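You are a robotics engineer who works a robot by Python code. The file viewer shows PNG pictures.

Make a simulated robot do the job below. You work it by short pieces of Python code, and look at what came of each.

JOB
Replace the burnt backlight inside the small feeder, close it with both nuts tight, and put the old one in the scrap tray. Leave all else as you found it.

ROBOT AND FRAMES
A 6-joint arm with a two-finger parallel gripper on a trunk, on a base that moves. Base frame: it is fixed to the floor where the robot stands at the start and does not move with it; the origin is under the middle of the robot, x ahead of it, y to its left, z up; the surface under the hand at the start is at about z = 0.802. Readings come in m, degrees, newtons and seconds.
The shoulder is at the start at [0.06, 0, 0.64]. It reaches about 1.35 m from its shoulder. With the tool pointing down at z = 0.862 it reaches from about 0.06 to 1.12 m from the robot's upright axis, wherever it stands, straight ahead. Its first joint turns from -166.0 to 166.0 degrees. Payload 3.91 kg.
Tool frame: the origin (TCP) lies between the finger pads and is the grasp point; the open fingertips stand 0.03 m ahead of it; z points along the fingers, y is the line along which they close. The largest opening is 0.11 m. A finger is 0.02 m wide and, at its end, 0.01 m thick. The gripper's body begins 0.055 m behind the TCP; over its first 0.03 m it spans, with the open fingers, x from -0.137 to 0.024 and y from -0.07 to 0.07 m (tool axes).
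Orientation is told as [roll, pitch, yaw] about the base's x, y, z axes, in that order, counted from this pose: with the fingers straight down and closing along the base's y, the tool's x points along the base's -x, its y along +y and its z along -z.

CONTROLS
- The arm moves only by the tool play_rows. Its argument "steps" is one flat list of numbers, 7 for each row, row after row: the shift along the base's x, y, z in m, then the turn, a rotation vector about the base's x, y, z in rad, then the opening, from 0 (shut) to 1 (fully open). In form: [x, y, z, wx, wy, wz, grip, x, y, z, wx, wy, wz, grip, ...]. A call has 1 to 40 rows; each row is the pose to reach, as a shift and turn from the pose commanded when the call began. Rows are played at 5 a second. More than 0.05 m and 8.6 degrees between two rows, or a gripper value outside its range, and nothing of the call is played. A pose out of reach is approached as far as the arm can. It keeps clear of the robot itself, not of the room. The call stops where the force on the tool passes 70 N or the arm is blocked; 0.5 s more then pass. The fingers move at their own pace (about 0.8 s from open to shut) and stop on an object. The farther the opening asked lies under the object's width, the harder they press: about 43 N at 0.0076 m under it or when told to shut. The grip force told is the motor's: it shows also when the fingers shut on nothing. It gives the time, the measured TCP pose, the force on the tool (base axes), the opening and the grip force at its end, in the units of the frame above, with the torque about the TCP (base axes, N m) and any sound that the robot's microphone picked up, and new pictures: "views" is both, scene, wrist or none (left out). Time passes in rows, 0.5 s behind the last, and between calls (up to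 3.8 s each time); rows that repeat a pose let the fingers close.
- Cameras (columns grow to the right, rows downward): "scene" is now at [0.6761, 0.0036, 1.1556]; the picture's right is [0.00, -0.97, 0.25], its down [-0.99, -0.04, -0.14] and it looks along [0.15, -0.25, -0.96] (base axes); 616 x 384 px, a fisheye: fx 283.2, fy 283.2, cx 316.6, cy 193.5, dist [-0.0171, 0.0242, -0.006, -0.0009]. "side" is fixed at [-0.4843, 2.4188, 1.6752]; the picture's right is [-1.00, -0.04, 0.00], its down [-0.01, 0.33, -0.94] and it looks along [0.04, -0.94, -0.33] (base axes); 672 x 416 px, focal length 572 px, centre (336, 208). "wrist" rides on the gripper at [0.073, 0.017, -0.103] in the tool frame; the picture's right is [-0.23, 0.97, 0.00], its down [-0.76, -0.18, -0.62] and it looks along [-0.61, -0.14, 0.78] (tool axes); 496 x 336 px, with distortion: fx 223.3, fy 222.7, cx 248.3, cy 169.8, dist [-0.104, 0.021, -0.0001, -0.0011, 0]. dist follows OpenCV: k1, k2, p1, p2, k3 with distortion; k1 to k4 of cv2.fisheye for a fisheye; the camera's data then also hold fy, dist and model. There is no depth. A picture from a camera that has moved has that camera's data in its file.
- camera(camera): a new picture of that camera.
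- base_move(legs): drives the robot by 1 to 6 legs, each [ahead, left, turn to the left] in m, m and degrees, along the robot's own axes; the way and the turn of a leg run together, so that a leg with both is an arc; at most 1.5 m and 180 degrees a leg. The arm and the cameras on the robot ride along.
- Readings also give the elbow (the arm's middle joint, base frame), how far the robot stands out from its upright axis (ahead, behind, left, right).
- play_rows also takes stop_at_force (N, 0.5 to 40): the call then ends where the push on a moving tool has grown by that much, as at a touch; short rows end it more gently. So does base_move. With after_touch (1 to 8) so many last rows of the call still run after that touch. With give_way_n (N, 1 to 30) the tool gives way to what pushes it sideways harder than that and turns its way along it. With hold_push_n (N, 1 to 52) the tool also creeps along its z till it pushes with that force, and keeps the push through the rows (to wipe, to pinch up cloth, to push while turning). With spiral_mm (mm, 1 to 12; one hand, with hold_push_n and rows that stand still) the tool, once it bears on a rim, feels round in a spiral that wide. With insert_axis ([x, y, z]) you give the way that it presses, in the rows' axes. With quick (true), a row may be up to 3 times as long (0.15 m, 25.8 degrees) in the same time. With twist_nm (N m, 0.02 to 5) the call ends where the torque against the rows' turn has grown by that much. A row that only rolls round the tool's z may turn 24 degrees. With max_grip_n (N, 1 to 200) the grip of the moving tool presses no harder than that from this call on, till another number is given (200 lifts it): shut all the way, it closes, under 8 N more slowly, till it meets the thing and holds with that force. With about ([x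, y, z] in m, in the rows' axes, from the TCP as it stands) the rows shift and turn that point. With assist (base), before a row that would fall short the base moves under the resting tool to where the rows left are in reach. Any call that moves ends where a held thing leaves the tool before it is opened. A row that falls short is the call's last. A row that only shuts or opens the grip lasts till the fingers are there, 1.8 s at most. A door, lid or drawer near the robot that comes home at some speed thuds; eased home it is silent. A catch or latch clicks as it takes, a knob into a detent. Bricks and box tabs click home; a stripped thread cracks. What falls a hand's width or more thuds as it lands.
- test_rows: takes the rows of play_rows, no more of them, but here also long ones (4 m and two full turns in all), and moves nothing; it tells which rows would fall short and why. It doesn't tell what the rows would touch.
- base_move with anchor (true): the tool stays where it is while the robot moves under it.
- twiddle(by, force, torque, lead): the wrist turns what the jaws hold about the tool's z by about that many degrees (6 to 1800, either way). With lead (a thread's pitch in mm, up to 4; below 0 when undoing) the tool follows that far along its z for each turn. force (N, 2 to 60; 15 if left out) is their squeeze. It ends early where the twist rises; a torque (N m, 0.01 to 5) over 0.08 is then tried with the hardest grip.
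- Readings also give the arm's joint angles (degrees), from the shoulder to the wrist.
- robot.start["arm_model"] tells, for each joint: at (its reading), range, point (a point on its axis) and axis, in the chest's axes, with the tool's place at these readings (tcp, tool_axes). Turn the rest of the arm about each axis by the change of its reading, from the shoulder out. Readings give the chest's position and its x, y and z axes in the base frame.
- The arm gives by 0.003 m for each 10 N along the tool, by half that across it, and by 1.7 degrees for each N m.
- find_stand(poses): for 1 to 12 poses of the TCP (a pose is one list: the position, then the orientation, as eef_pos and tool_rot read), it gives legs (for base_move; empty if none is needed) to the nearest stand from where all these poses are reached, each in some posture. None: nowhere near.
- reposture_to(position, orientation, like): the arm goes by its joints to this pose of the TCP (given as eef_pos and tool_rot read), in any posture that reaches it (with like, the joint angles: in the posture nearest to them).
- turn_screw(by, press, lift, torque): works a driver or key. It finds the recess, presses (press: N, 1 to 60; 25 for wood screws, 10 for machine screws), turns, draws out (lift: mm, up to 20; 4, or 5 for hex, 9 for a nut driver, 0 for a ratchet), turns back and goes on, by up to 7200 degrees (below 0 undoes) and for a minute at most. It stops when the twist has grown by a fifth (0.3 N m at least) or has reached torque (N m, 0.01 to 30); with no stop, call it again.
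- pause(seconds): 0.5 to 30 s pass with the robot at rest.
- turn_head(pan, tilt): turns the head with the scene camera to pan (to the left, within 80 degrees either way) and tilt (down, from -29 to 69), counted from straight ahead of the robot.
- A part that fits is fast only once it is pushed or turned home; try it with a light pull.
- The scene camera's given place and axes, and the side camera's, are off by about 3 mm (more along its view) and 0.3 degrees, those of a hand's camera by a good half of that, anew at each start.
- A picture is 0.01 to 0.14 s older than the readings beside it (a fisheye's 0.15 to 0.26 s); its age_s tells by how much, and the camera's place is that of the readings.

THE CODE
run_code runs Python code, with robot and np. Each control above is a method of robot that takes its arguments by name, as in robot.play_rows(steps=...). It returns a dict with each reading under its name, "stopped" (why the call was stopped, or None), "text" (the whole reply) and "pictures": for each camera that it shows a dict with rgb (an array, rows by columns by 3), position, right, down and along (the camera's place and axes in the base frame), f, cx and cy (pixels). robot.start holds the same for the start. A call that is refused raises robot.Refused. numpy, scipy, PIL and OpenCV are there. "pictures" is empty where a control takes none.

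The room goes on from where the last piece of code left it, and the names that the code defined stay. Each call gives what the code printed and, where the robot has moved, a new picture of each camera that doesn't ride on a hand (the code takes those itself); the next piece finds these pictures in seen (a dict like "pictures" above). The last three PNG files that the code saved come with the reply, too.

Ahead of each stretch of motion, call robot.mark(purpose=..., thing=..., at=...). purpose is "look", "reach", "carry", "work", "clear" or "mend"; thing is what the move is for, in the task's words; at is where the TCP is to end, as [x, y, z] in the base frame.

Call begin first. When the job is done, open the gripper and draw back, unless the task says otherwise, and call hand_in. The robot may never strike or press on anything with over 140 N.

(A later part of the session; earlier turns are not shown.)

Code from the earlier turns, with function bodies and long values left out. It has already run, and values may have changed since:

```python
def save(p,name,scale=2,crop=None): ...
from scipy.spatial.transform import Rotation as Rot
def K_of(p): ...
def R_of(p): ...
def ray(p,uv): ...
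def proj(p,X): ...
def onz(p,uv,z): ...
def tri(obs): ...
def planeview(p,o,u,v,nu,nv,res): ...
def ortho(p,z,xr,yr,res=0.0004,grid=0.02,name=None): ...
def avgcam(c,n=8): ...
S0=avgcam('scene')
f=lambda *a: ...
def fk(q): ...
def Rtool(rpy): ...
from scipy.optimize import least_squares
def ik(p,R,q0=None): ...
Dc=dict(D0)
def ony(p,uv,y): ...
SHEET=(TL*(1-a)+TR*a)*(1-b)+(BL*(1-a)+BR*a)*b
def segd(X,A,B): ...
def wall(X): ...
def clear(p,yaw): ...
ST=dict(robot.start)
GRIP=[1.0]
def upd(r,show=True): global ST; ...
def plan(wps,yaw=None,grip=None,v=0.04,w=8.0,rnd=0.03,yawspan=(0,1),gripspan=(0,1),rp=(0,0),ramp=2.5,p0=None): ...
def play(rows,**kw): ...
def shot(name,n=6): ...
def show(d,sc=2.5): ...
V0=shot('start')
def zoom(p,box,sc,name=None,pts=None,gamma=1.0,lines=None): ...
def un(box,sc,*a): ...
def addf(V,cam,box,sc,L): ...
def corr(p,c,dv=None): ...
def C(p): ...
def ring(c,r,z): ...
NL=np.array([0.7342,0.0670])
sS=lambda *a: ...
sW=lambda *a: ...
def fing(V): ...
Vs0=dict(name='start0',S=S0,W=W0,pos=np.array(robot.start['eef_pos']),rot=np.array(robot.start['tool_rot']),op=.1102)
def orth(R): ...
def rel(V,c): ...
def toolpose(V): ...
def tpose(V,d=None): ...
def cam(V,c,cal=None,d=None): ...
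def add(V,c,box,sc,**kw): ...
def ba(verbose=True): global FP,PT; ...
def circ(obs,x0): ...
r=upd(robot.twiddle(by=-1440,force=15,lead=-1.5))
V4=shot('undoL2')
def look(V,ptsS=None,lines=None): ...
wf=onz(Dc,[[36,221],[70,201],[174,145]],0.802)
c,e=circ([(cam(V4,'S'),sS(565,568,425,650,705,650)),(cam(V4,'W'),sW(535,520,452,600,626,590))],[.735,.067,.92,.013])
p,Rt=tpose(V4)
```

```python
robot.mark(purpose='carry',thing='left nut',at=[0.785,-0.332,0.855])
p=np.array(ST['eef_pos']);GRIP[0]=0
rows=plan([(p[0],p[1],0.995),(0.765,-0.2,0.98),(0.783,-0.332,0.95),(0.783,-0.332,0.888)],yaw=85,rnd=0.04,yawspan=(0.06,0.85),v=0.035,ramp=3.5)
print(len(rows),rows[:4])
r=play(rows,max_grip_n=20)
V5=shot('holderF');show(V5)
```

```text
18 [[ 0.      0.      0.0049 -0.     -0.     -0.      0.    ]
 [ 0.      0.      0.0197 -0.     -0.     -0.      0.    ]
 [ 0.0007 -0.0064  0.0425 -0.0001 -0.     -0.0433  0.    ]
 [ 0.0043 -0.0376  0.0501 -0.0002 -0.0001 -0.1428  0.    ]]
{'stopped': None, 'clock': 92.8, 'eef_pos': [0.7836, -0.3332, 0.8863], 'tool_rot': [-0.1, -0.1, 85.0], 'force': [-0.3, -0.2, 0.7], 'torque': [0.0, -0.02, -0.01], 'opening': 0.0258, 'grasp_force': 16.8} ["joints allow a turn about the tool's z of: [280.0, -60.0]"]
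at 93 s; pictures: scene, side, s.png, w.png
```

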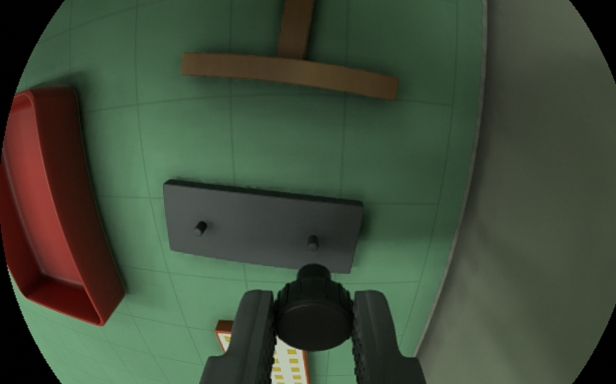

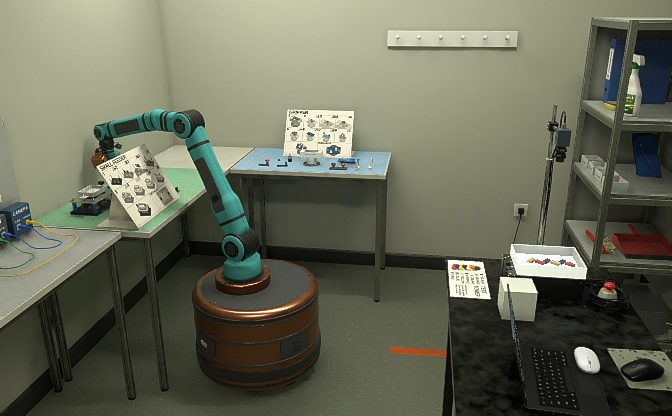

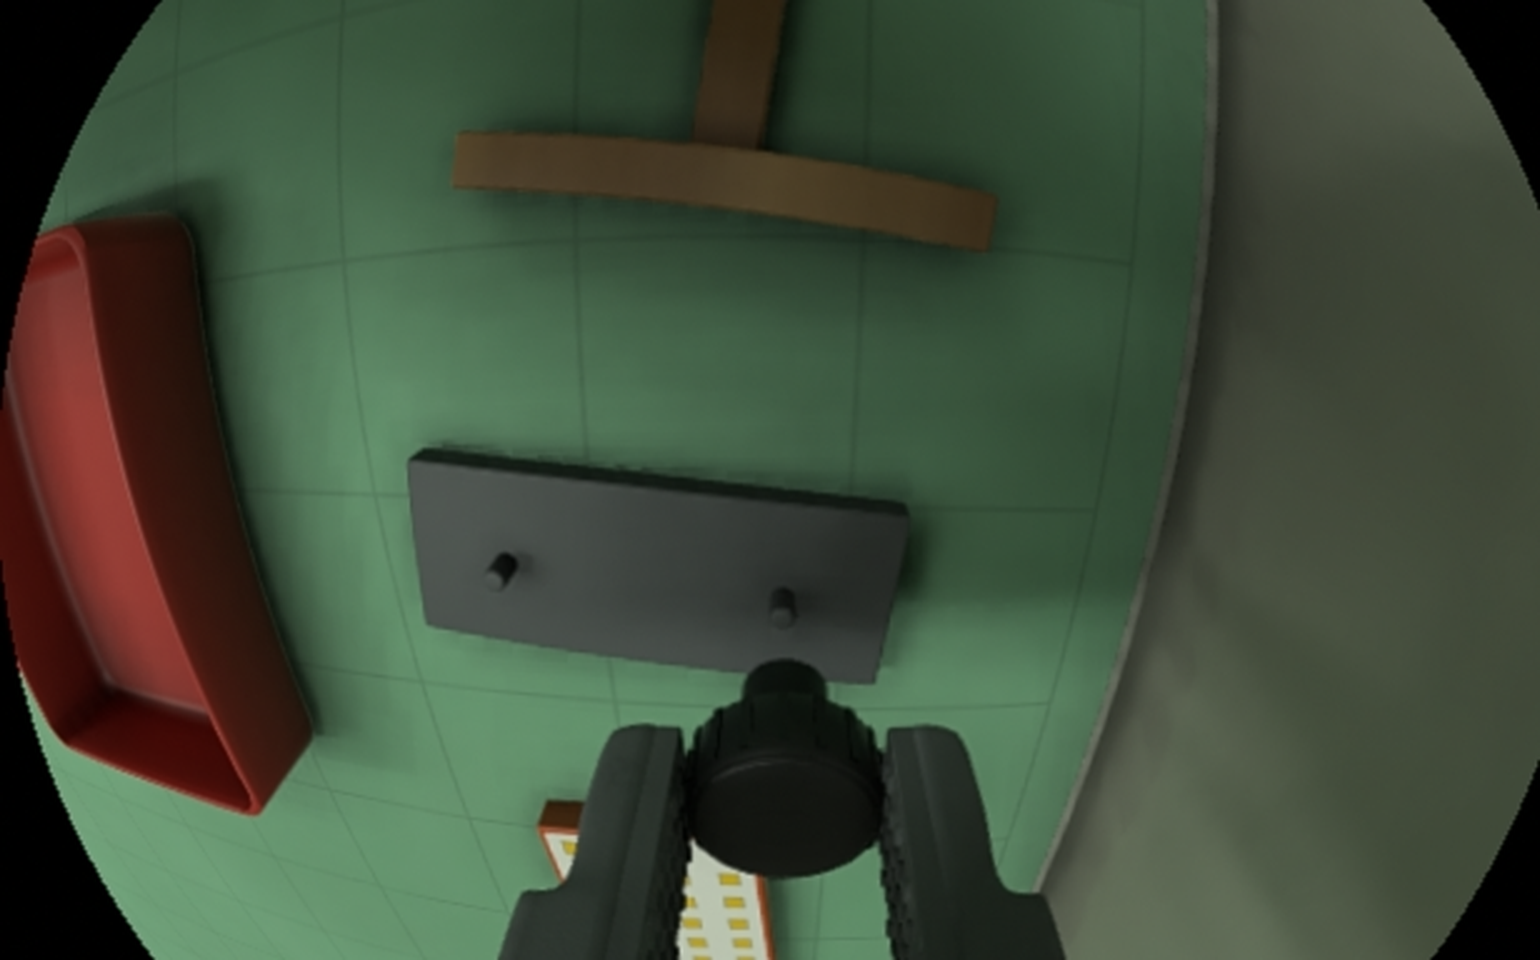

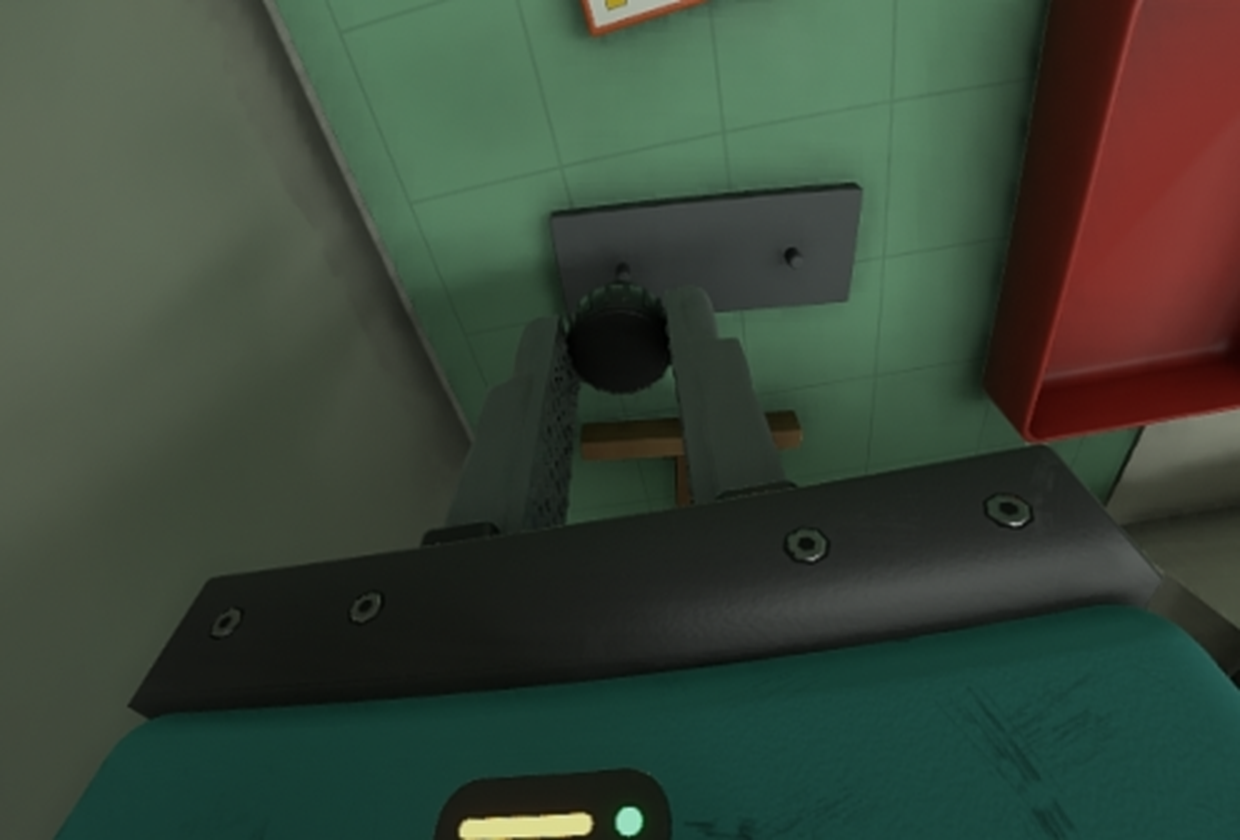

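```python
zoom(V5['S'],(150,165,400,360),6,'a.png',gamma=0.55);zoom(V5['W'],(200,60,360,200),8,'b.png',gamma=0.55)
```

```text
at 93 s; pictures: a.png, b.png
```

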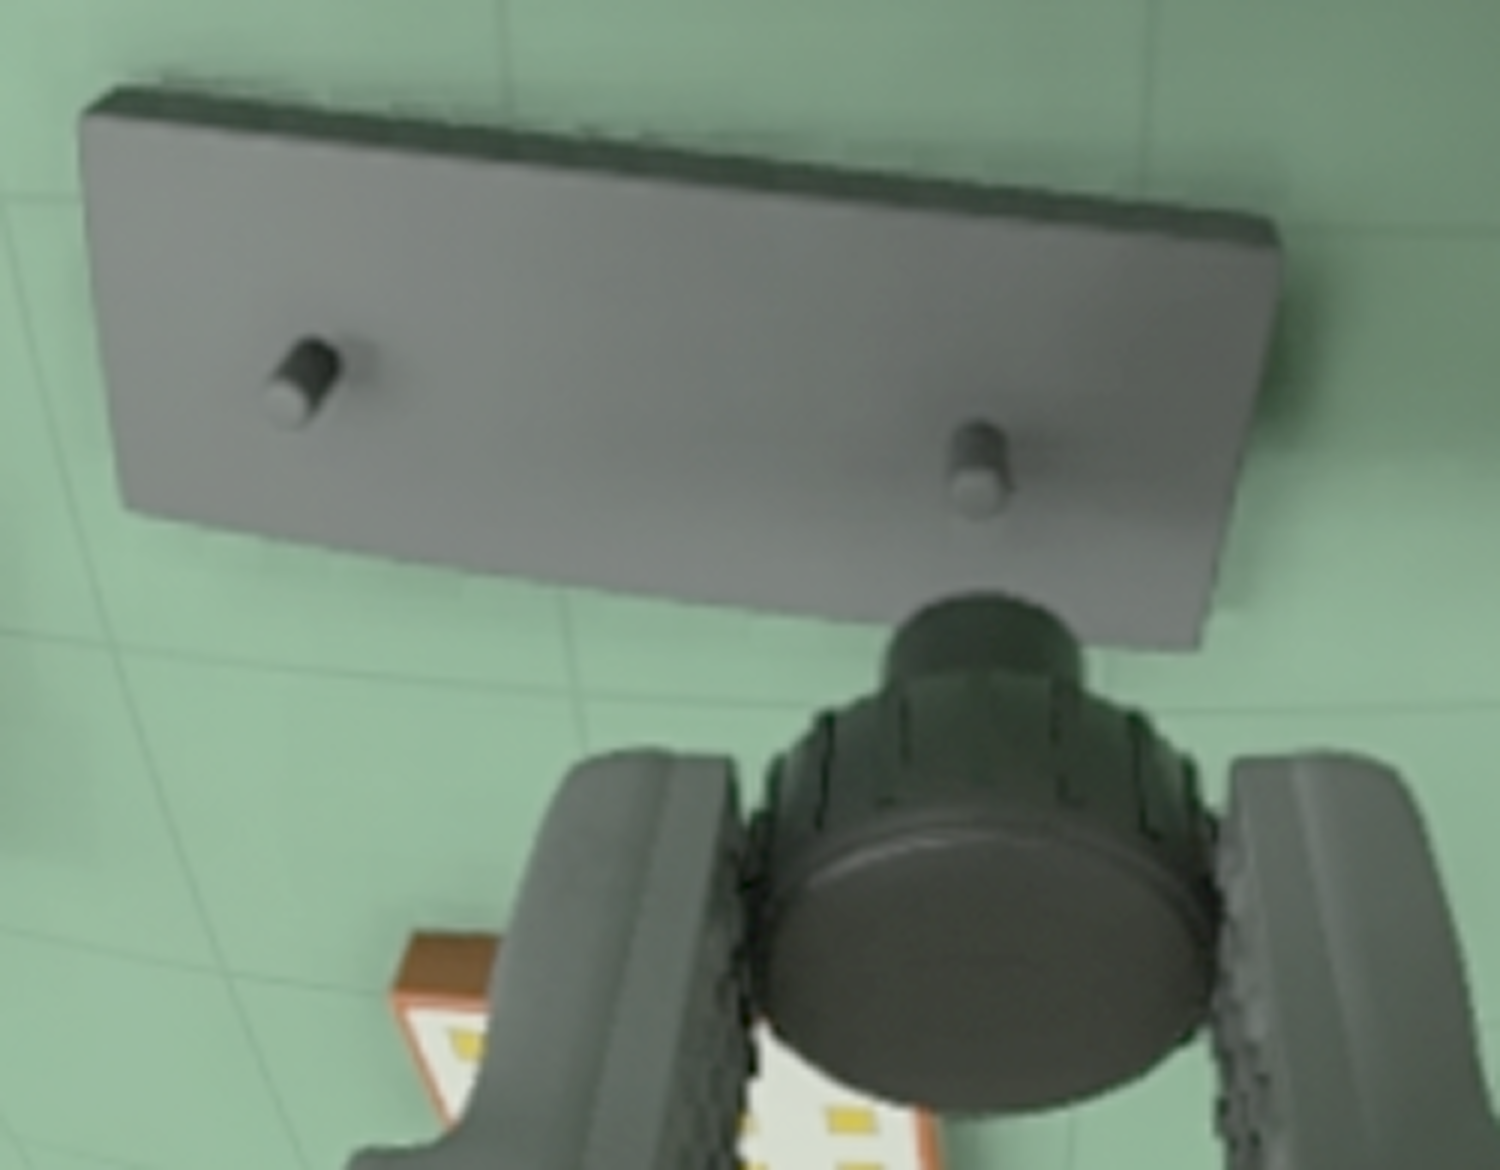

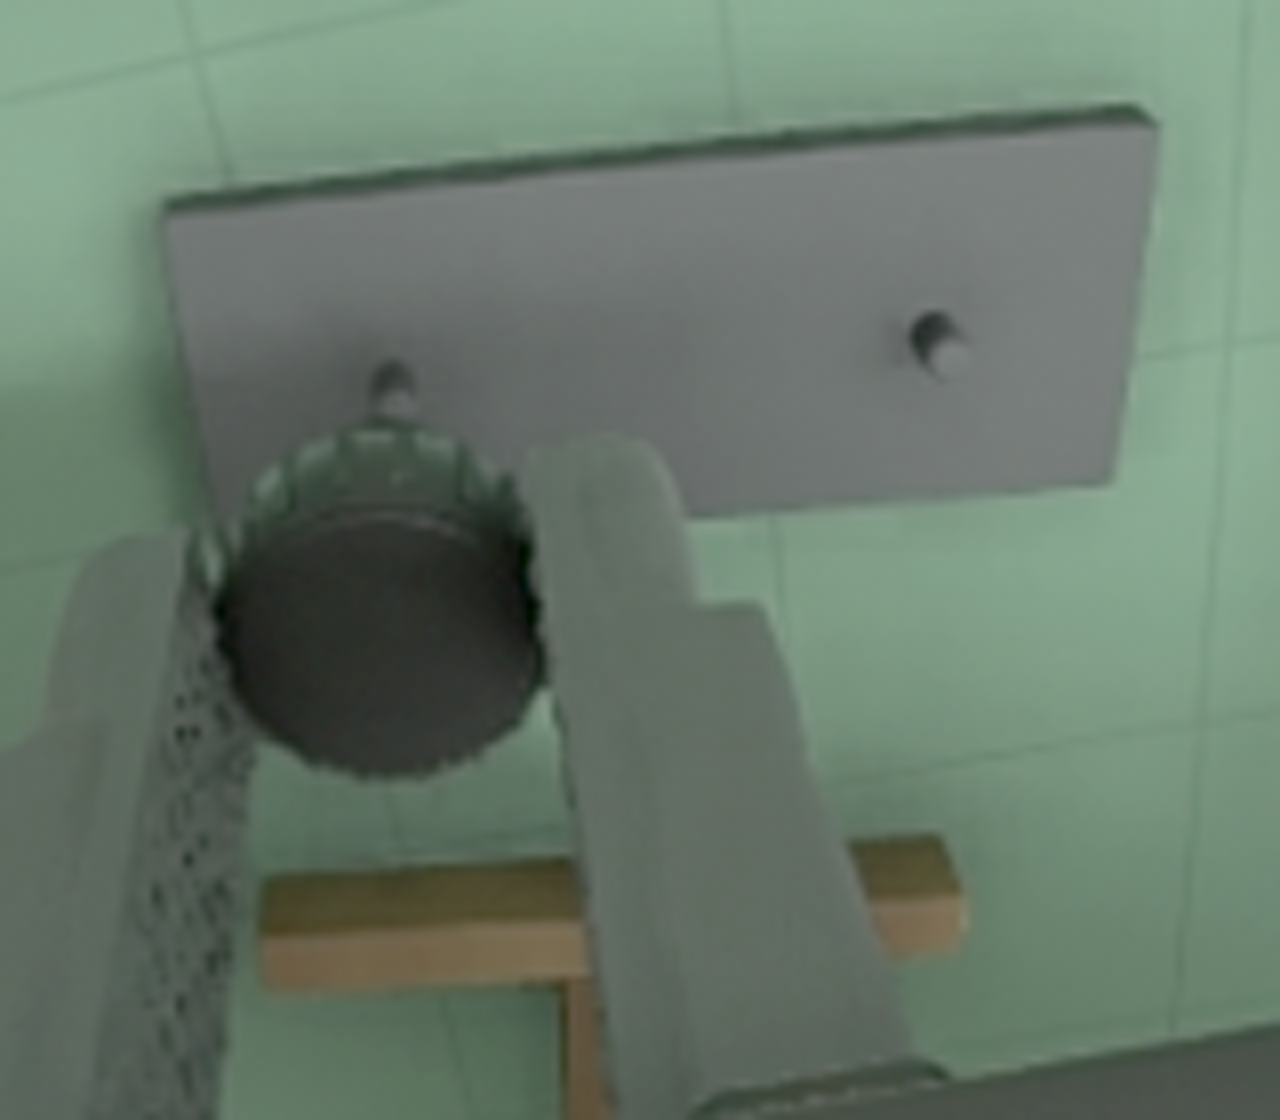

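```python
add(V5,'S',(150,165),6,pinN=(286,405),pinF=(977,493),cNL=(82,113),cNR=(124,508),cFR=(1199,649),kNL=(391,992))
add(V5,'W',(200,60),8,pinN=(949,356),pinF=(394,403),cNL=(1113,483),cNR=(1158,126),cFR=(165,214),HFR=(262,935),HFL=(265,988),HNR=(963,895),HNL=(964,946))
add(V5,'S',(0,0),2.5,HFR=(990,252),HFL=(997,196),HNR=(453,187),HNL=(457,132))
addf(V5,'S',(150,165),6,[((-1,1),(731,758)),((-1,-1),(1232,760))]);addf(V5,'W',(200,60),8,[((1,-1),(190,531)),((1,1),(528,452))])
add(Vs0,'S',(340,100),7,cNR=(856,799),cFR=(882,408),HFR=(620,268),HNR=(575,640))
ba(False)
for k in ['pinN','pinF','cNL','cNR','cFR','HFR','HFL','HNR','HNL']: print(k,PT[k])
print(V5['d'],tpose(V5)[0],V5['pos'])
c,e=circ([(cam(V5,'S'),un((150,165),6,985,833,772,965,1198,965)),(cam(V5,'W'),un((200,60),8,380,513,240,635,522,630))],[.783,-.333,.865,.012]);print(c,e)
p,Rt=tpose(V5);print('nut top in tool',(c[:3]-p)@Rt)
print(onz(cam(V5,'S'),un((150,165),6,985,592,886,665,1082,665),c[2]-.026))
```

```text
pinN [ 0.729  -0.3194  0.8169]
pinF [ 0.7838 -0.3314  0.8164]
cNL [ 0.7121 -0.2955  0.8088]
cNR [ 0.7038 -0.3336  0.809 ]
cFR [ 0.801  -0.3548  0.8086]
HFR [ 0.8237 -0.2681  0.8148]
HFL [ 0.8256 -0.2589  0.8142]
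HNR [ 0.7363 -0.2466  0.8151]
HNL [ 0.7373 -0.2369  0.8135]
[-0.      0.0001 -0.     -0.0001  0.     -0.0004  0.0004 -0.0051] [ 0.7844 -0.3325  0.8869] [ 0.7836 -0.3332  0.8863]
[ 0.7847 -0.3324  0.8655  0.0114] 0.36
nut top in tool [-0.0001 -0.0003  0.0214]
[[ 0.7852 -0.3244  0.8395]
 [ 0.7781 -0.3299  0.8395]
 [ 0.791  -0.331   0.8395]]
at 93 s; pictures: none, as the robot has not moved
```

```python
p=np.array(ST['eef_pos']);d=np.array([-0.0008,0.0007,0])
r=play(plan([p+d+[0,0,-0.012],p+d+[0,0,-0.034]],v=0.004,rnd=0.003),stop_at_force=3,max_grip_n=20)
V6=shot('holderF2');look(V6);print(toolpose(V6)[0])
```

```text
{'stopped': "stopped in row 11: the force on the tool changed by as much as was asked; the commanded pose now lies on the row's line, as far along as the tool got", 'clock': 95.6, 'eef_pos': [0.7819, -0.3302, 0.8595], 'tool_rot': [-0.1, -0.1, 85.0], 'force': [-0.8, -0.1, 0.3], 'torque': [0.01, -0.02, 0.0], 'opening': 0.0258, 'grasp_force': 16.5} ["joints allow a turn about the tool's z of: [280.0, -60.0]", "stopped in row 11: the force on the tool changed by as much as was asked; the commanded pose now lies on the row's line, as far along as the tool got"]
[ 0.783  -0.33    0.8595]
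at 96 s; pictures: scene, side, a.png, b.png
```

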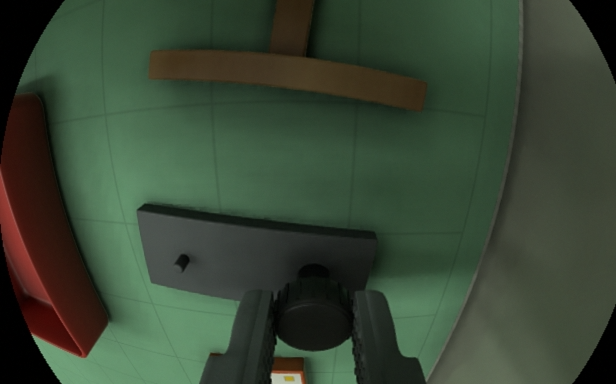

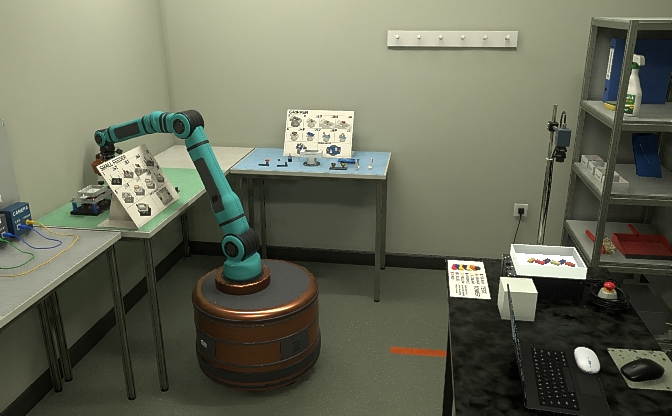

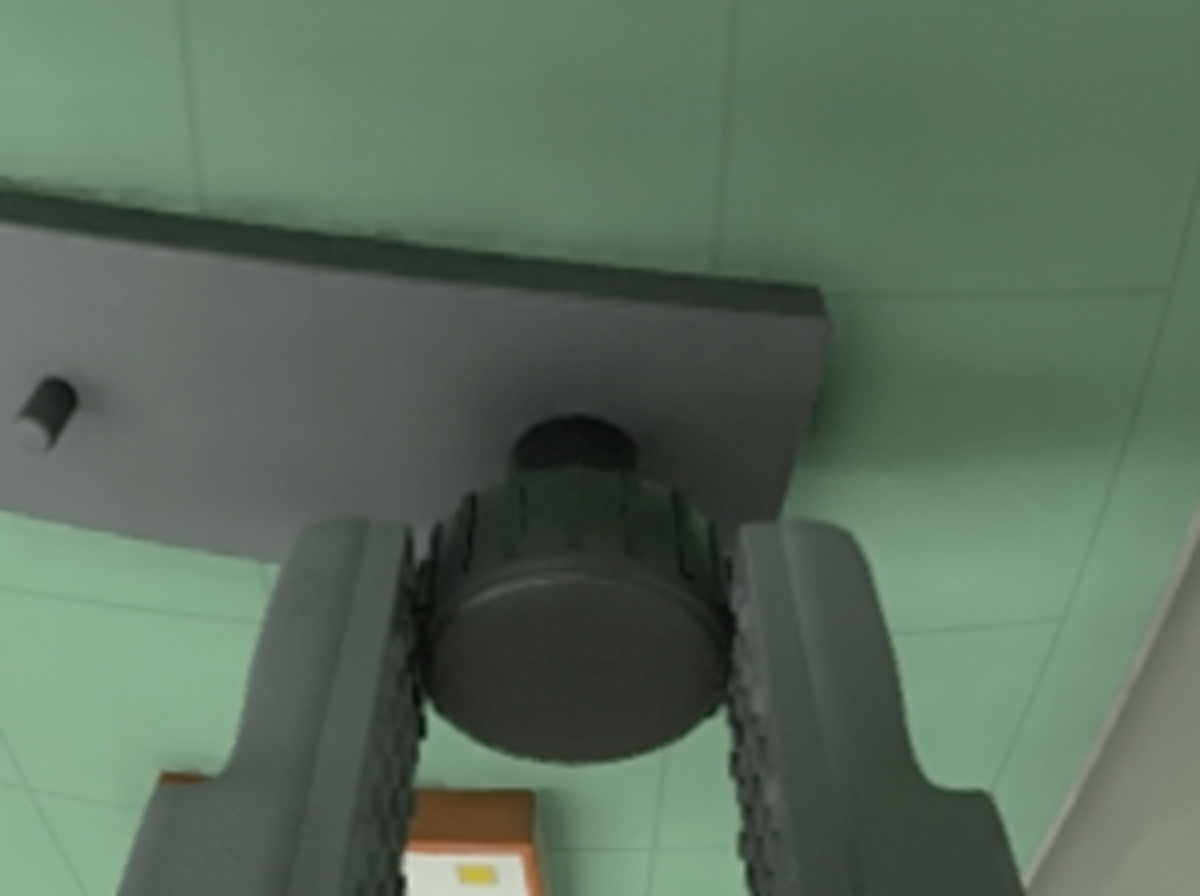

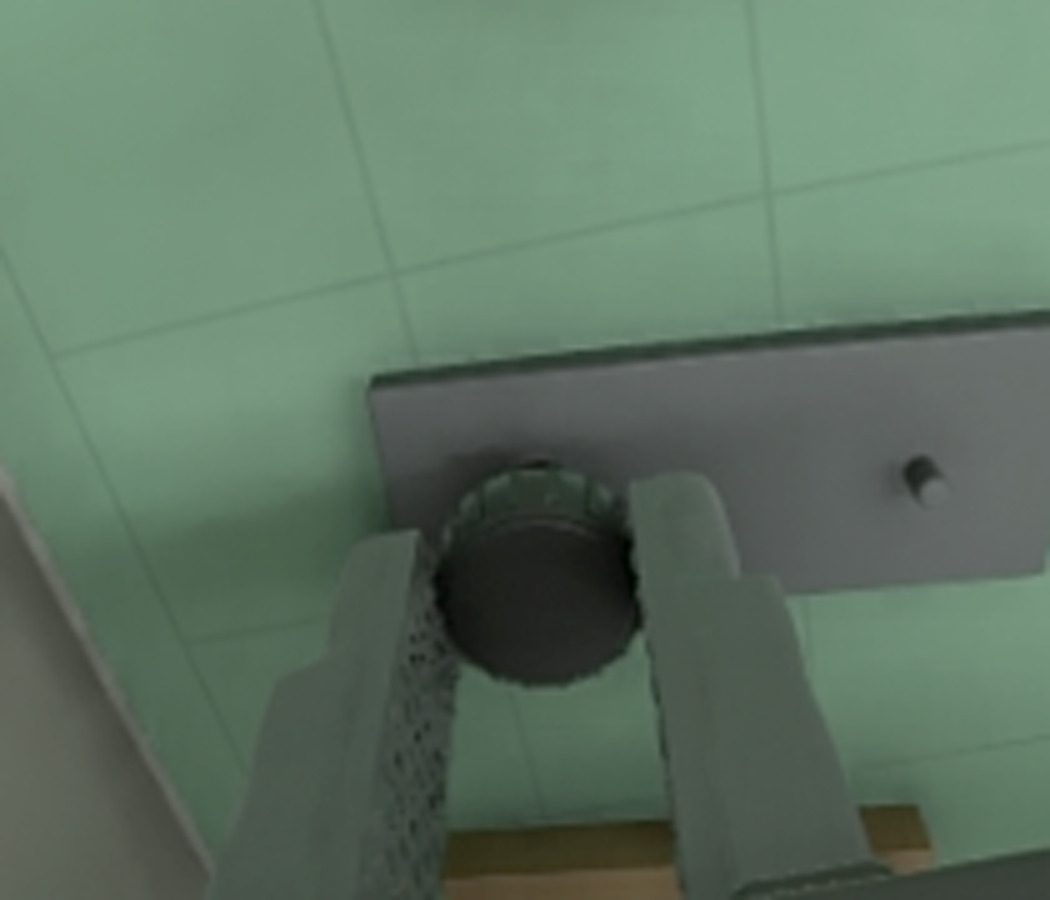

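```python
HB=np.array([[x,y,z] for x in(-0.135,-0.05) for y in(-0.048,0.048) for z in(-0.025,-0.14)]+[[x,y,-0.06] for x in(-.025,.025) for y in(-.071,.071)]+[[0.1,0.017,-0.11]])
def check(rows):
    p0=np.array(ST['eef_pos']);Rs=Rtool(ST['tool_rot']);o=[];q=np.array(ST['joint angles'])
    for r_ in rows:
        p=p0+r_[:3];R=Rot.from_rotvec(r_[3:6]).as_matrix()@Rs;X=HB@R.T+p;q=ik(p,R,q);P_,_=fk(q)
        o.append([wall(X).min(),min(np.linalg.norm(SHEET-h,axis=1).min() for h in X),segd(SHEET,P_[4],P_[5])-0.045])
    o=np.array(o);print('rows',len(rows),'wall, hand-sheet, forearm-sheet',o.min(0),'q6',q[6].round());return o.min()
def setgrip(g,n=1,**kw): return play([[0,0,0,0,0,0,g]]*n,**kw)
PINF_TCP=np.array(ST['eef_pos'])
robot.mark(purpose='clear',thing='left nut',at=[0.782,-0.33,0.89])
setgrip(0.37)
NR=np.array([0.7158,-0.081]);p=np.array(ST['eef_pos'])
rows=plan([(p[0],p[1],0.90),(0.72,-0.24,0.975),(*NR,0.98),(*NR,0.948)],yaw=-35,rnd=0.035,yawspan=(0.22,0.95),v=0.035,w=8.4)
if check(rows)>0.008:
    robot.mark(purpose='reach',thing='right nut',at=[*NR,0.93])
    r=play(rows);V7=shot('nearR');look(V7,fing(V7),[ring(NR,.012,.9105)])
```

```text
{'stopped': None, 'clock': 96.1, 'eef_pos': [0.7834, -0.3326, 0.8589], 'tool_rot': [0.0, -0.2, 85.0], 'force': [-0.4, -0.3, 0.0], 'torque': [0.0, -0.02, -0.01], 'opening': 0.0408, 'grasp_force': 0.0} ['mean force: [0.11, 0.23, 0.03]', "joints allow a turn about the tool's z of: [280.0, -60.0]"]
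rows 20 wall, hand-sheet, forearm-sheet [0.0149 0.0779 0.0385] q6 28.0
{'stopped': None, 'clock': 100.7, 'eef_pos': [0.7156, -0.0802, 0.9496], 'tool_rot': [0.1, 0.3, -35.0], 'force': [-0.2, -0.6, -0.3], 'torque': [0.02, -0.01, 0.01], 'opening': 0.0408, 'grasp_force': 0.2} ["joints allow a turn about the tool's z of: [140.0, -200.0]"]
at 101 s; pictures: scene, side, a.png, b.png
```

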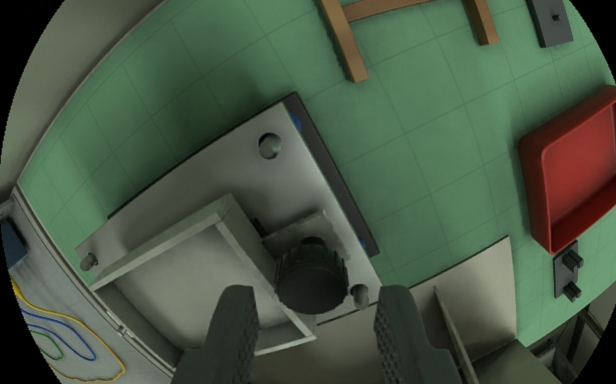

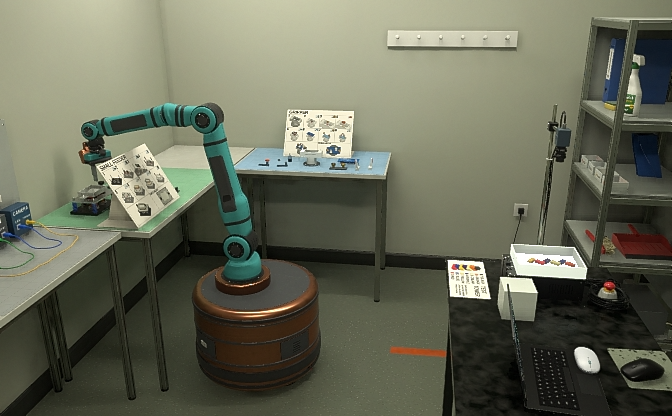

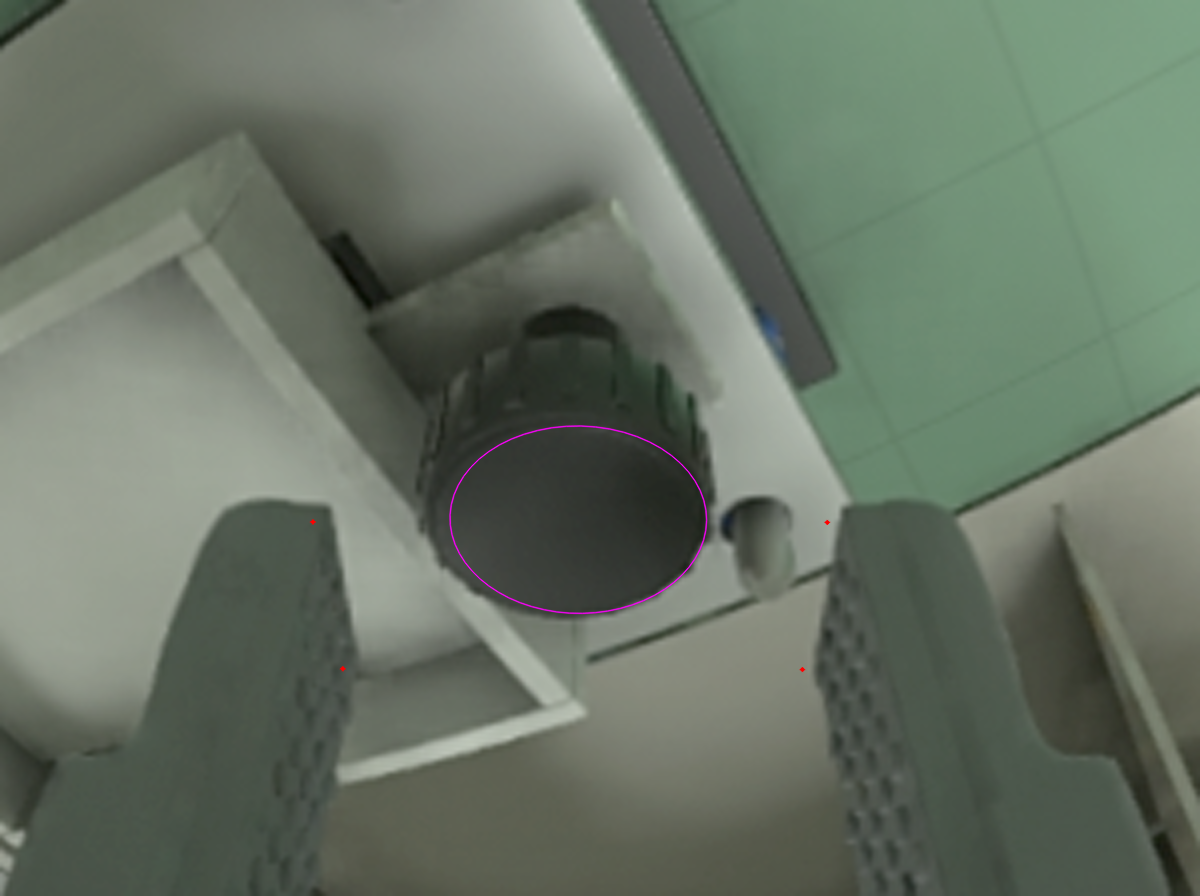

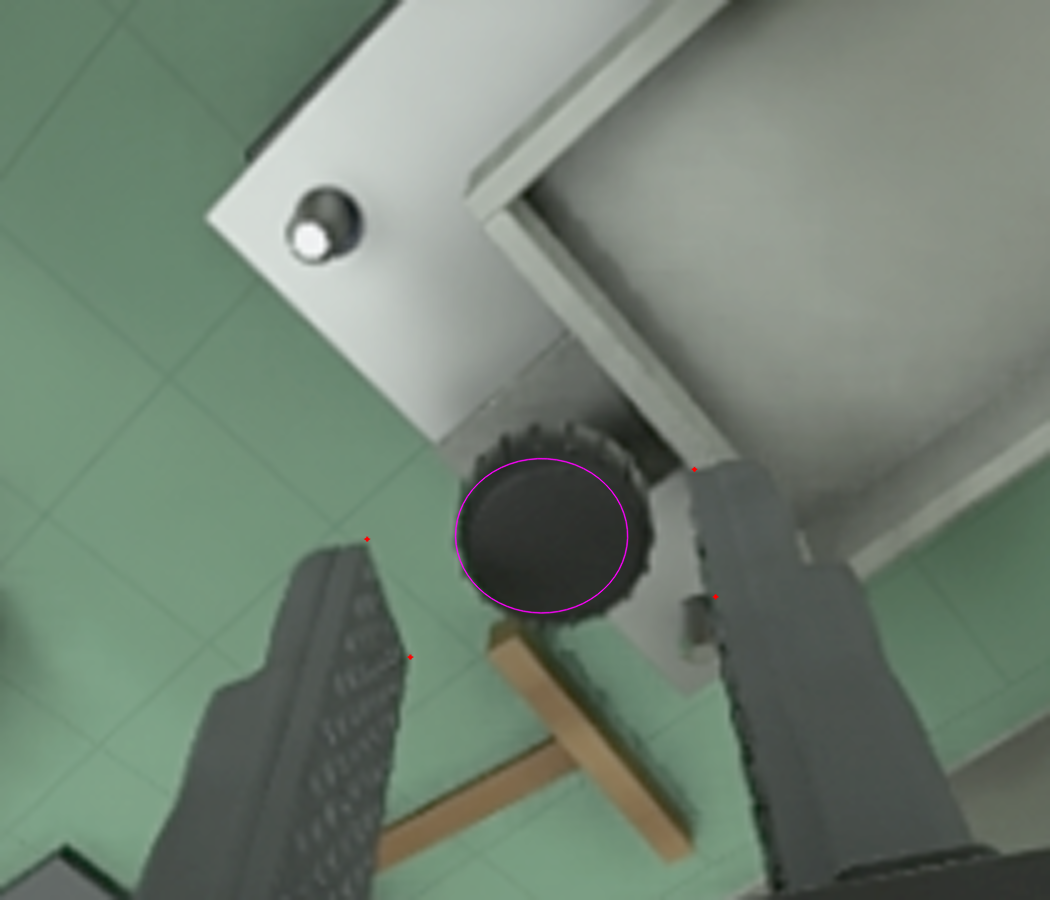

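```python
def headfit(V,box,sc,l,r_):
    addf(V,'S',box,sc,[((-1,1),l),((-1,-1),r_)]);uv=un(box,sc,*l,*r_);p,Rt=toolpose(V)
    Y=p+np.array([[-FP[0],s*(V['op']/2+FP[1]),FP[2]] for s in(1,-1)])@Rt.T
    s=least_squares(lambda x:(proj(cam(V,'S',None,np.r_[np.zeros(6),x]),Y)-uv).ravel(),[0,0]);V['d']=np.r_[np.zeros(6),s.x];print('head',s.x,s.fun.round(1))
def fing(V): p,Rt=tpose(V);return np.array([p+Rt@[sx*FP[0],sy*(V['op']/2+FP[1]),FP[2]] for sx,sy in[(-1,1),(-1,-1),(1,1),(1,-1)]])
headfit(V7,(170,160),4,(330,508),(843,508))
add(V7,'S',(170,160),4,tFR7=(183,210),tNR7=(587,713),pNR=(768,583));add(V7,'W',(140,20),5,tNR7=(466,200),pNR=(311,242),dNR7=(205,217),dFR7=(688,696),H2NL=(517,632),H2NR=(488,652),H2FL=(694,845),H2FR=(668,864))
add(V7,'S',(0,0),1,dFR7=(283,100),sR=(509.5,236.5),pFL=(85.5,264))
ba(False)
for k in ['tNR7','pNR','dFR7']: print(k,PT[k])
print(V7['d'],tpose(V7)[0])
c,e=circ([(cam(V7,'S'),sS(566,617,421,520,712,520,566,413)),(cam(V7,'W'),sW(457,535,651,533,555,624))],[.716,-.08,.91,.013]);print(c,e,c[:3]-tpose(V7)[0])
look(V7,fing(V7),[ring(c,c[3],c[2])])
```

```text
head [-0.0057  0.0021] [-0.2 -0.1  0.2  0.2]
tNR7 [ 0.6798 -0.0547  0.8989]
pNR [ 0.6687 -0.0772  0.8793]
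dFR7 [ 0.7769 -0.1045  0.8639]
[-0.0005  0.0009  0.0002  0.0032 -0.0003  0.001  -0.0057  0.002 ] [ 0.7153 -0.0801  0.9493]
[ 0.7168 -0.0787  0.9108  0.0133] 0.39 [ 0.0014  0.0014 -0.0385]
at 101 s; pictures: a.png, b.png
```

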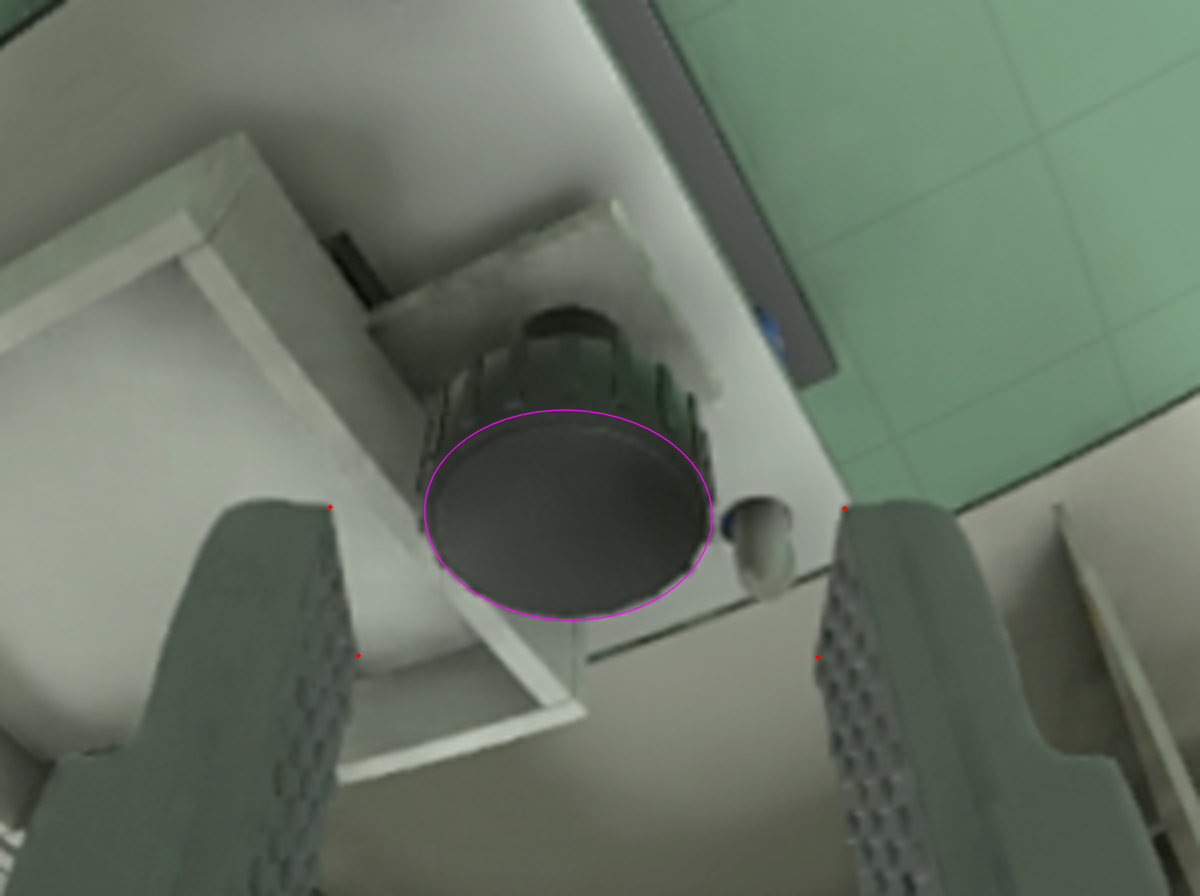

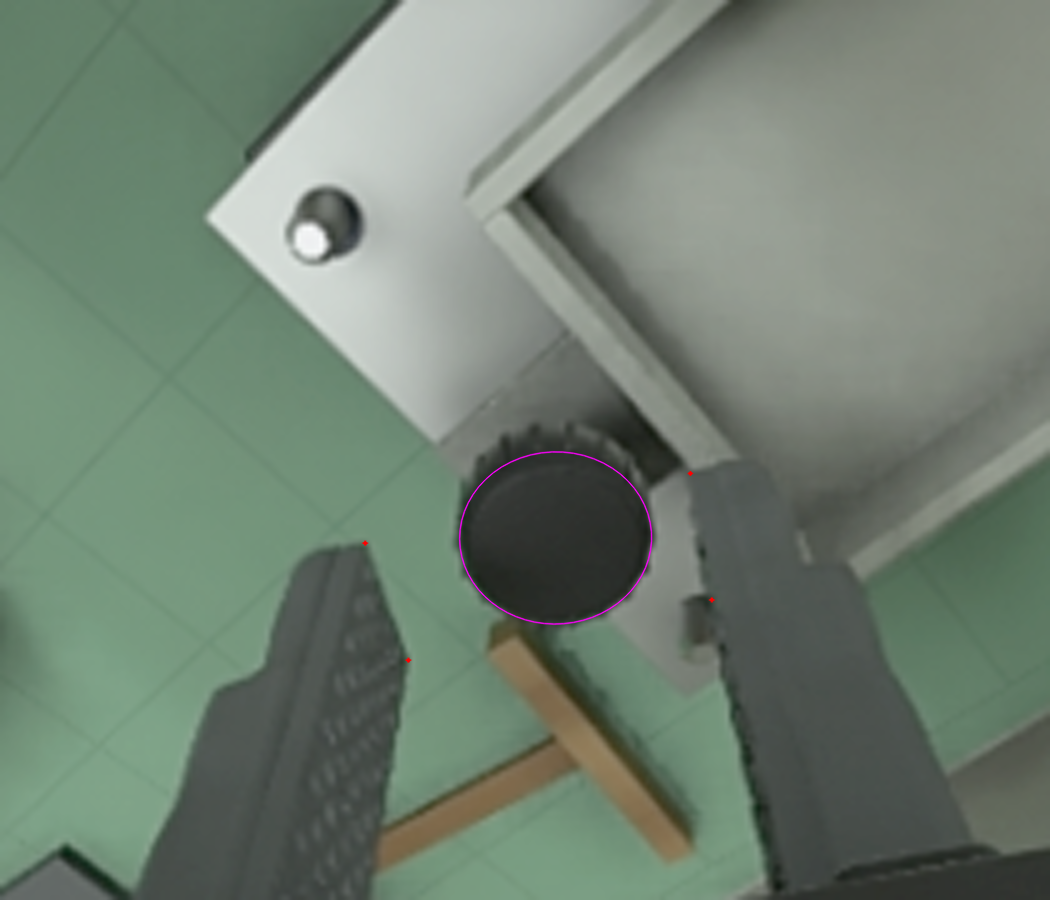

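```python
def relplan(ds,**kw): p=np.array(ST['eef_pos']);return plan([p+np.array(d) for d in ds],**kw)
NR=np.array([0.7168,-0.0787])
r=play(relplan([(0.0014,0.0014,-0.0186)],v=0.012))
robot.mark(purpose='work',thing='right nut',at=[*NR,0.942])
r=upd(robot.twiddle(by=-1800,force=20,torque=0.5,lead=-1.5));GRIP[0]=r['opening']/0.11
V8=shot('undoR');look(V8)
```

```text
{'stopped': None, 'clock': 101.9, 'eef_pos': [0.7178, -0.078, 0.9303], 'tool_rot': [0.1, 0.3, -35.0], 'force': [0.4, -0.6, 0.0], 'torque': [0.0, 0.01, 0.0], 'opening': 0.0408, 'grasp_force': 0.0} ["joints allow a turn about the tool's z of: [140.0, -200.0]"]
{'stopped': None, 'clock': 168.9, 'eef_pos': [0.7152, -0.0803, 0.9377], 'tool_rot': [-0.6, -0.4, 144.5], 'force': [0.4, 0.3, 0.5], 'torque': [0.02, 0.0, 0.0], 'opening': 0.0407, 'grasp_force': 0.1} ['mean force: [0.13, 0.31, -0.56]', 'fingers rolled: -1260.0', 'strokes: 8']
at 169 s; pictures: scene, side, a.png, b.png
```

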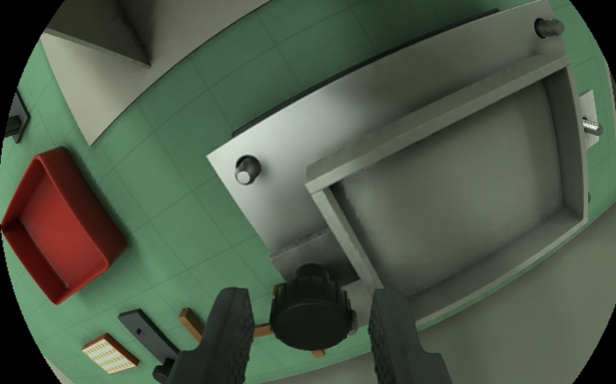

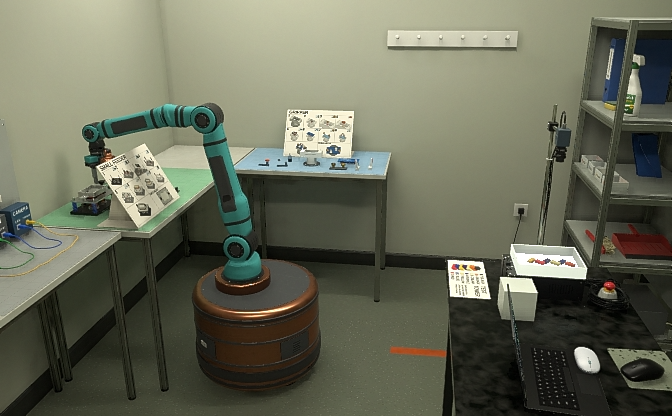

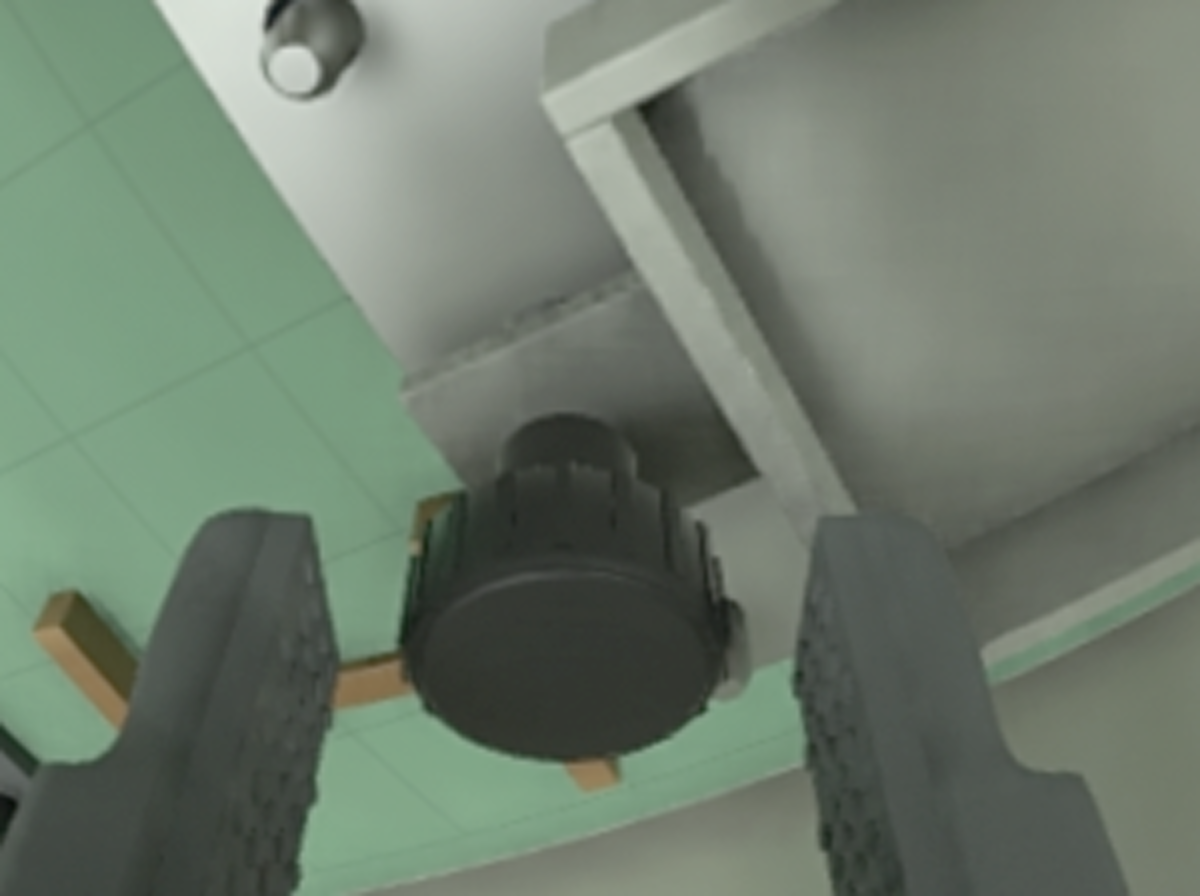

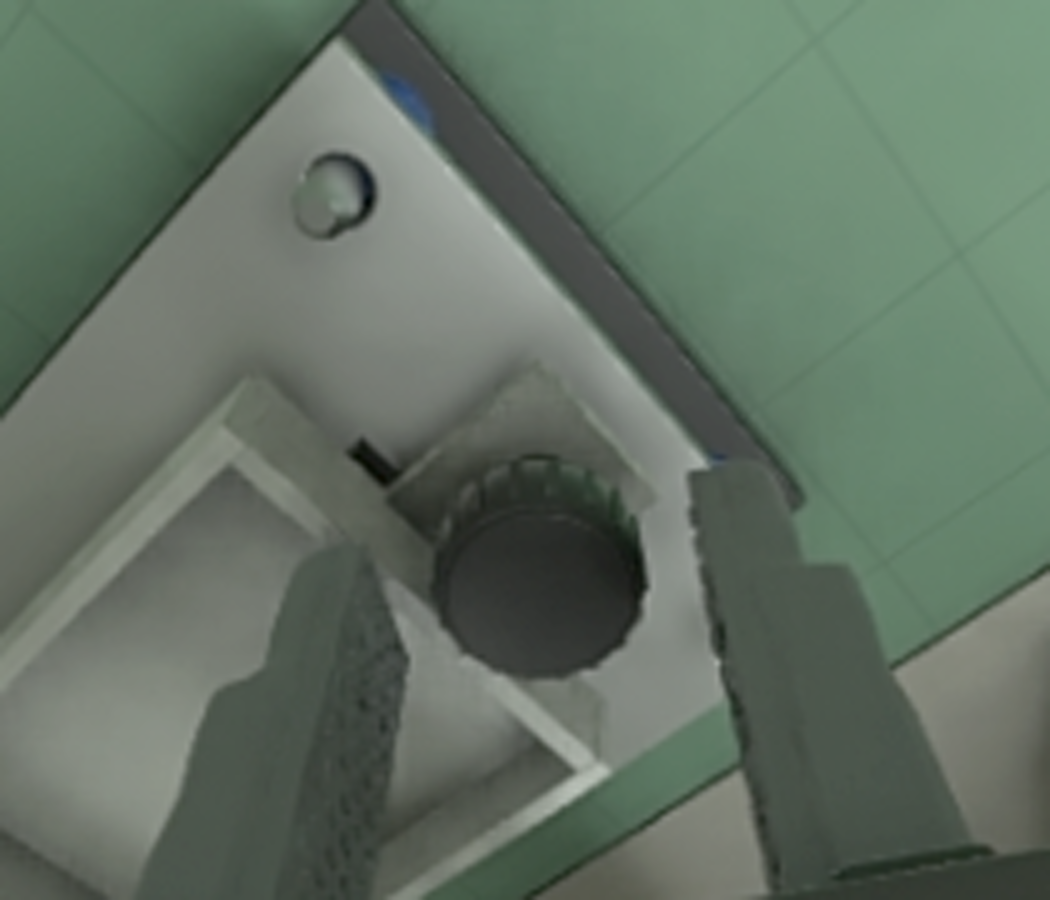

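```python
r=upd(robot.twiddle(by=-720,force=15,lead=-1.5));GRIP[0]=r['opening']/0.11
V9=shot('undoR2');look(V9)
```

```text
{'stopped': 'it has come off its thread and is still held', 'clock': 189.1, 'eef_pos': [0.7146, -0.0801, 0.9432], 'tool_rot': [-0.5, -0.5, 144.7], 'force': [0.2, 0.0, -0.1], 'torque': [0.01, 0.05, 0.03], 'opening': 0.026, 'grasp_force': 12.5} ['fingers rolled: -360.0', 'strokes: 3', 'stopped: it has come off its thread and is still held']
at 189 s; pictures: scene, side, a.png, b.png
```

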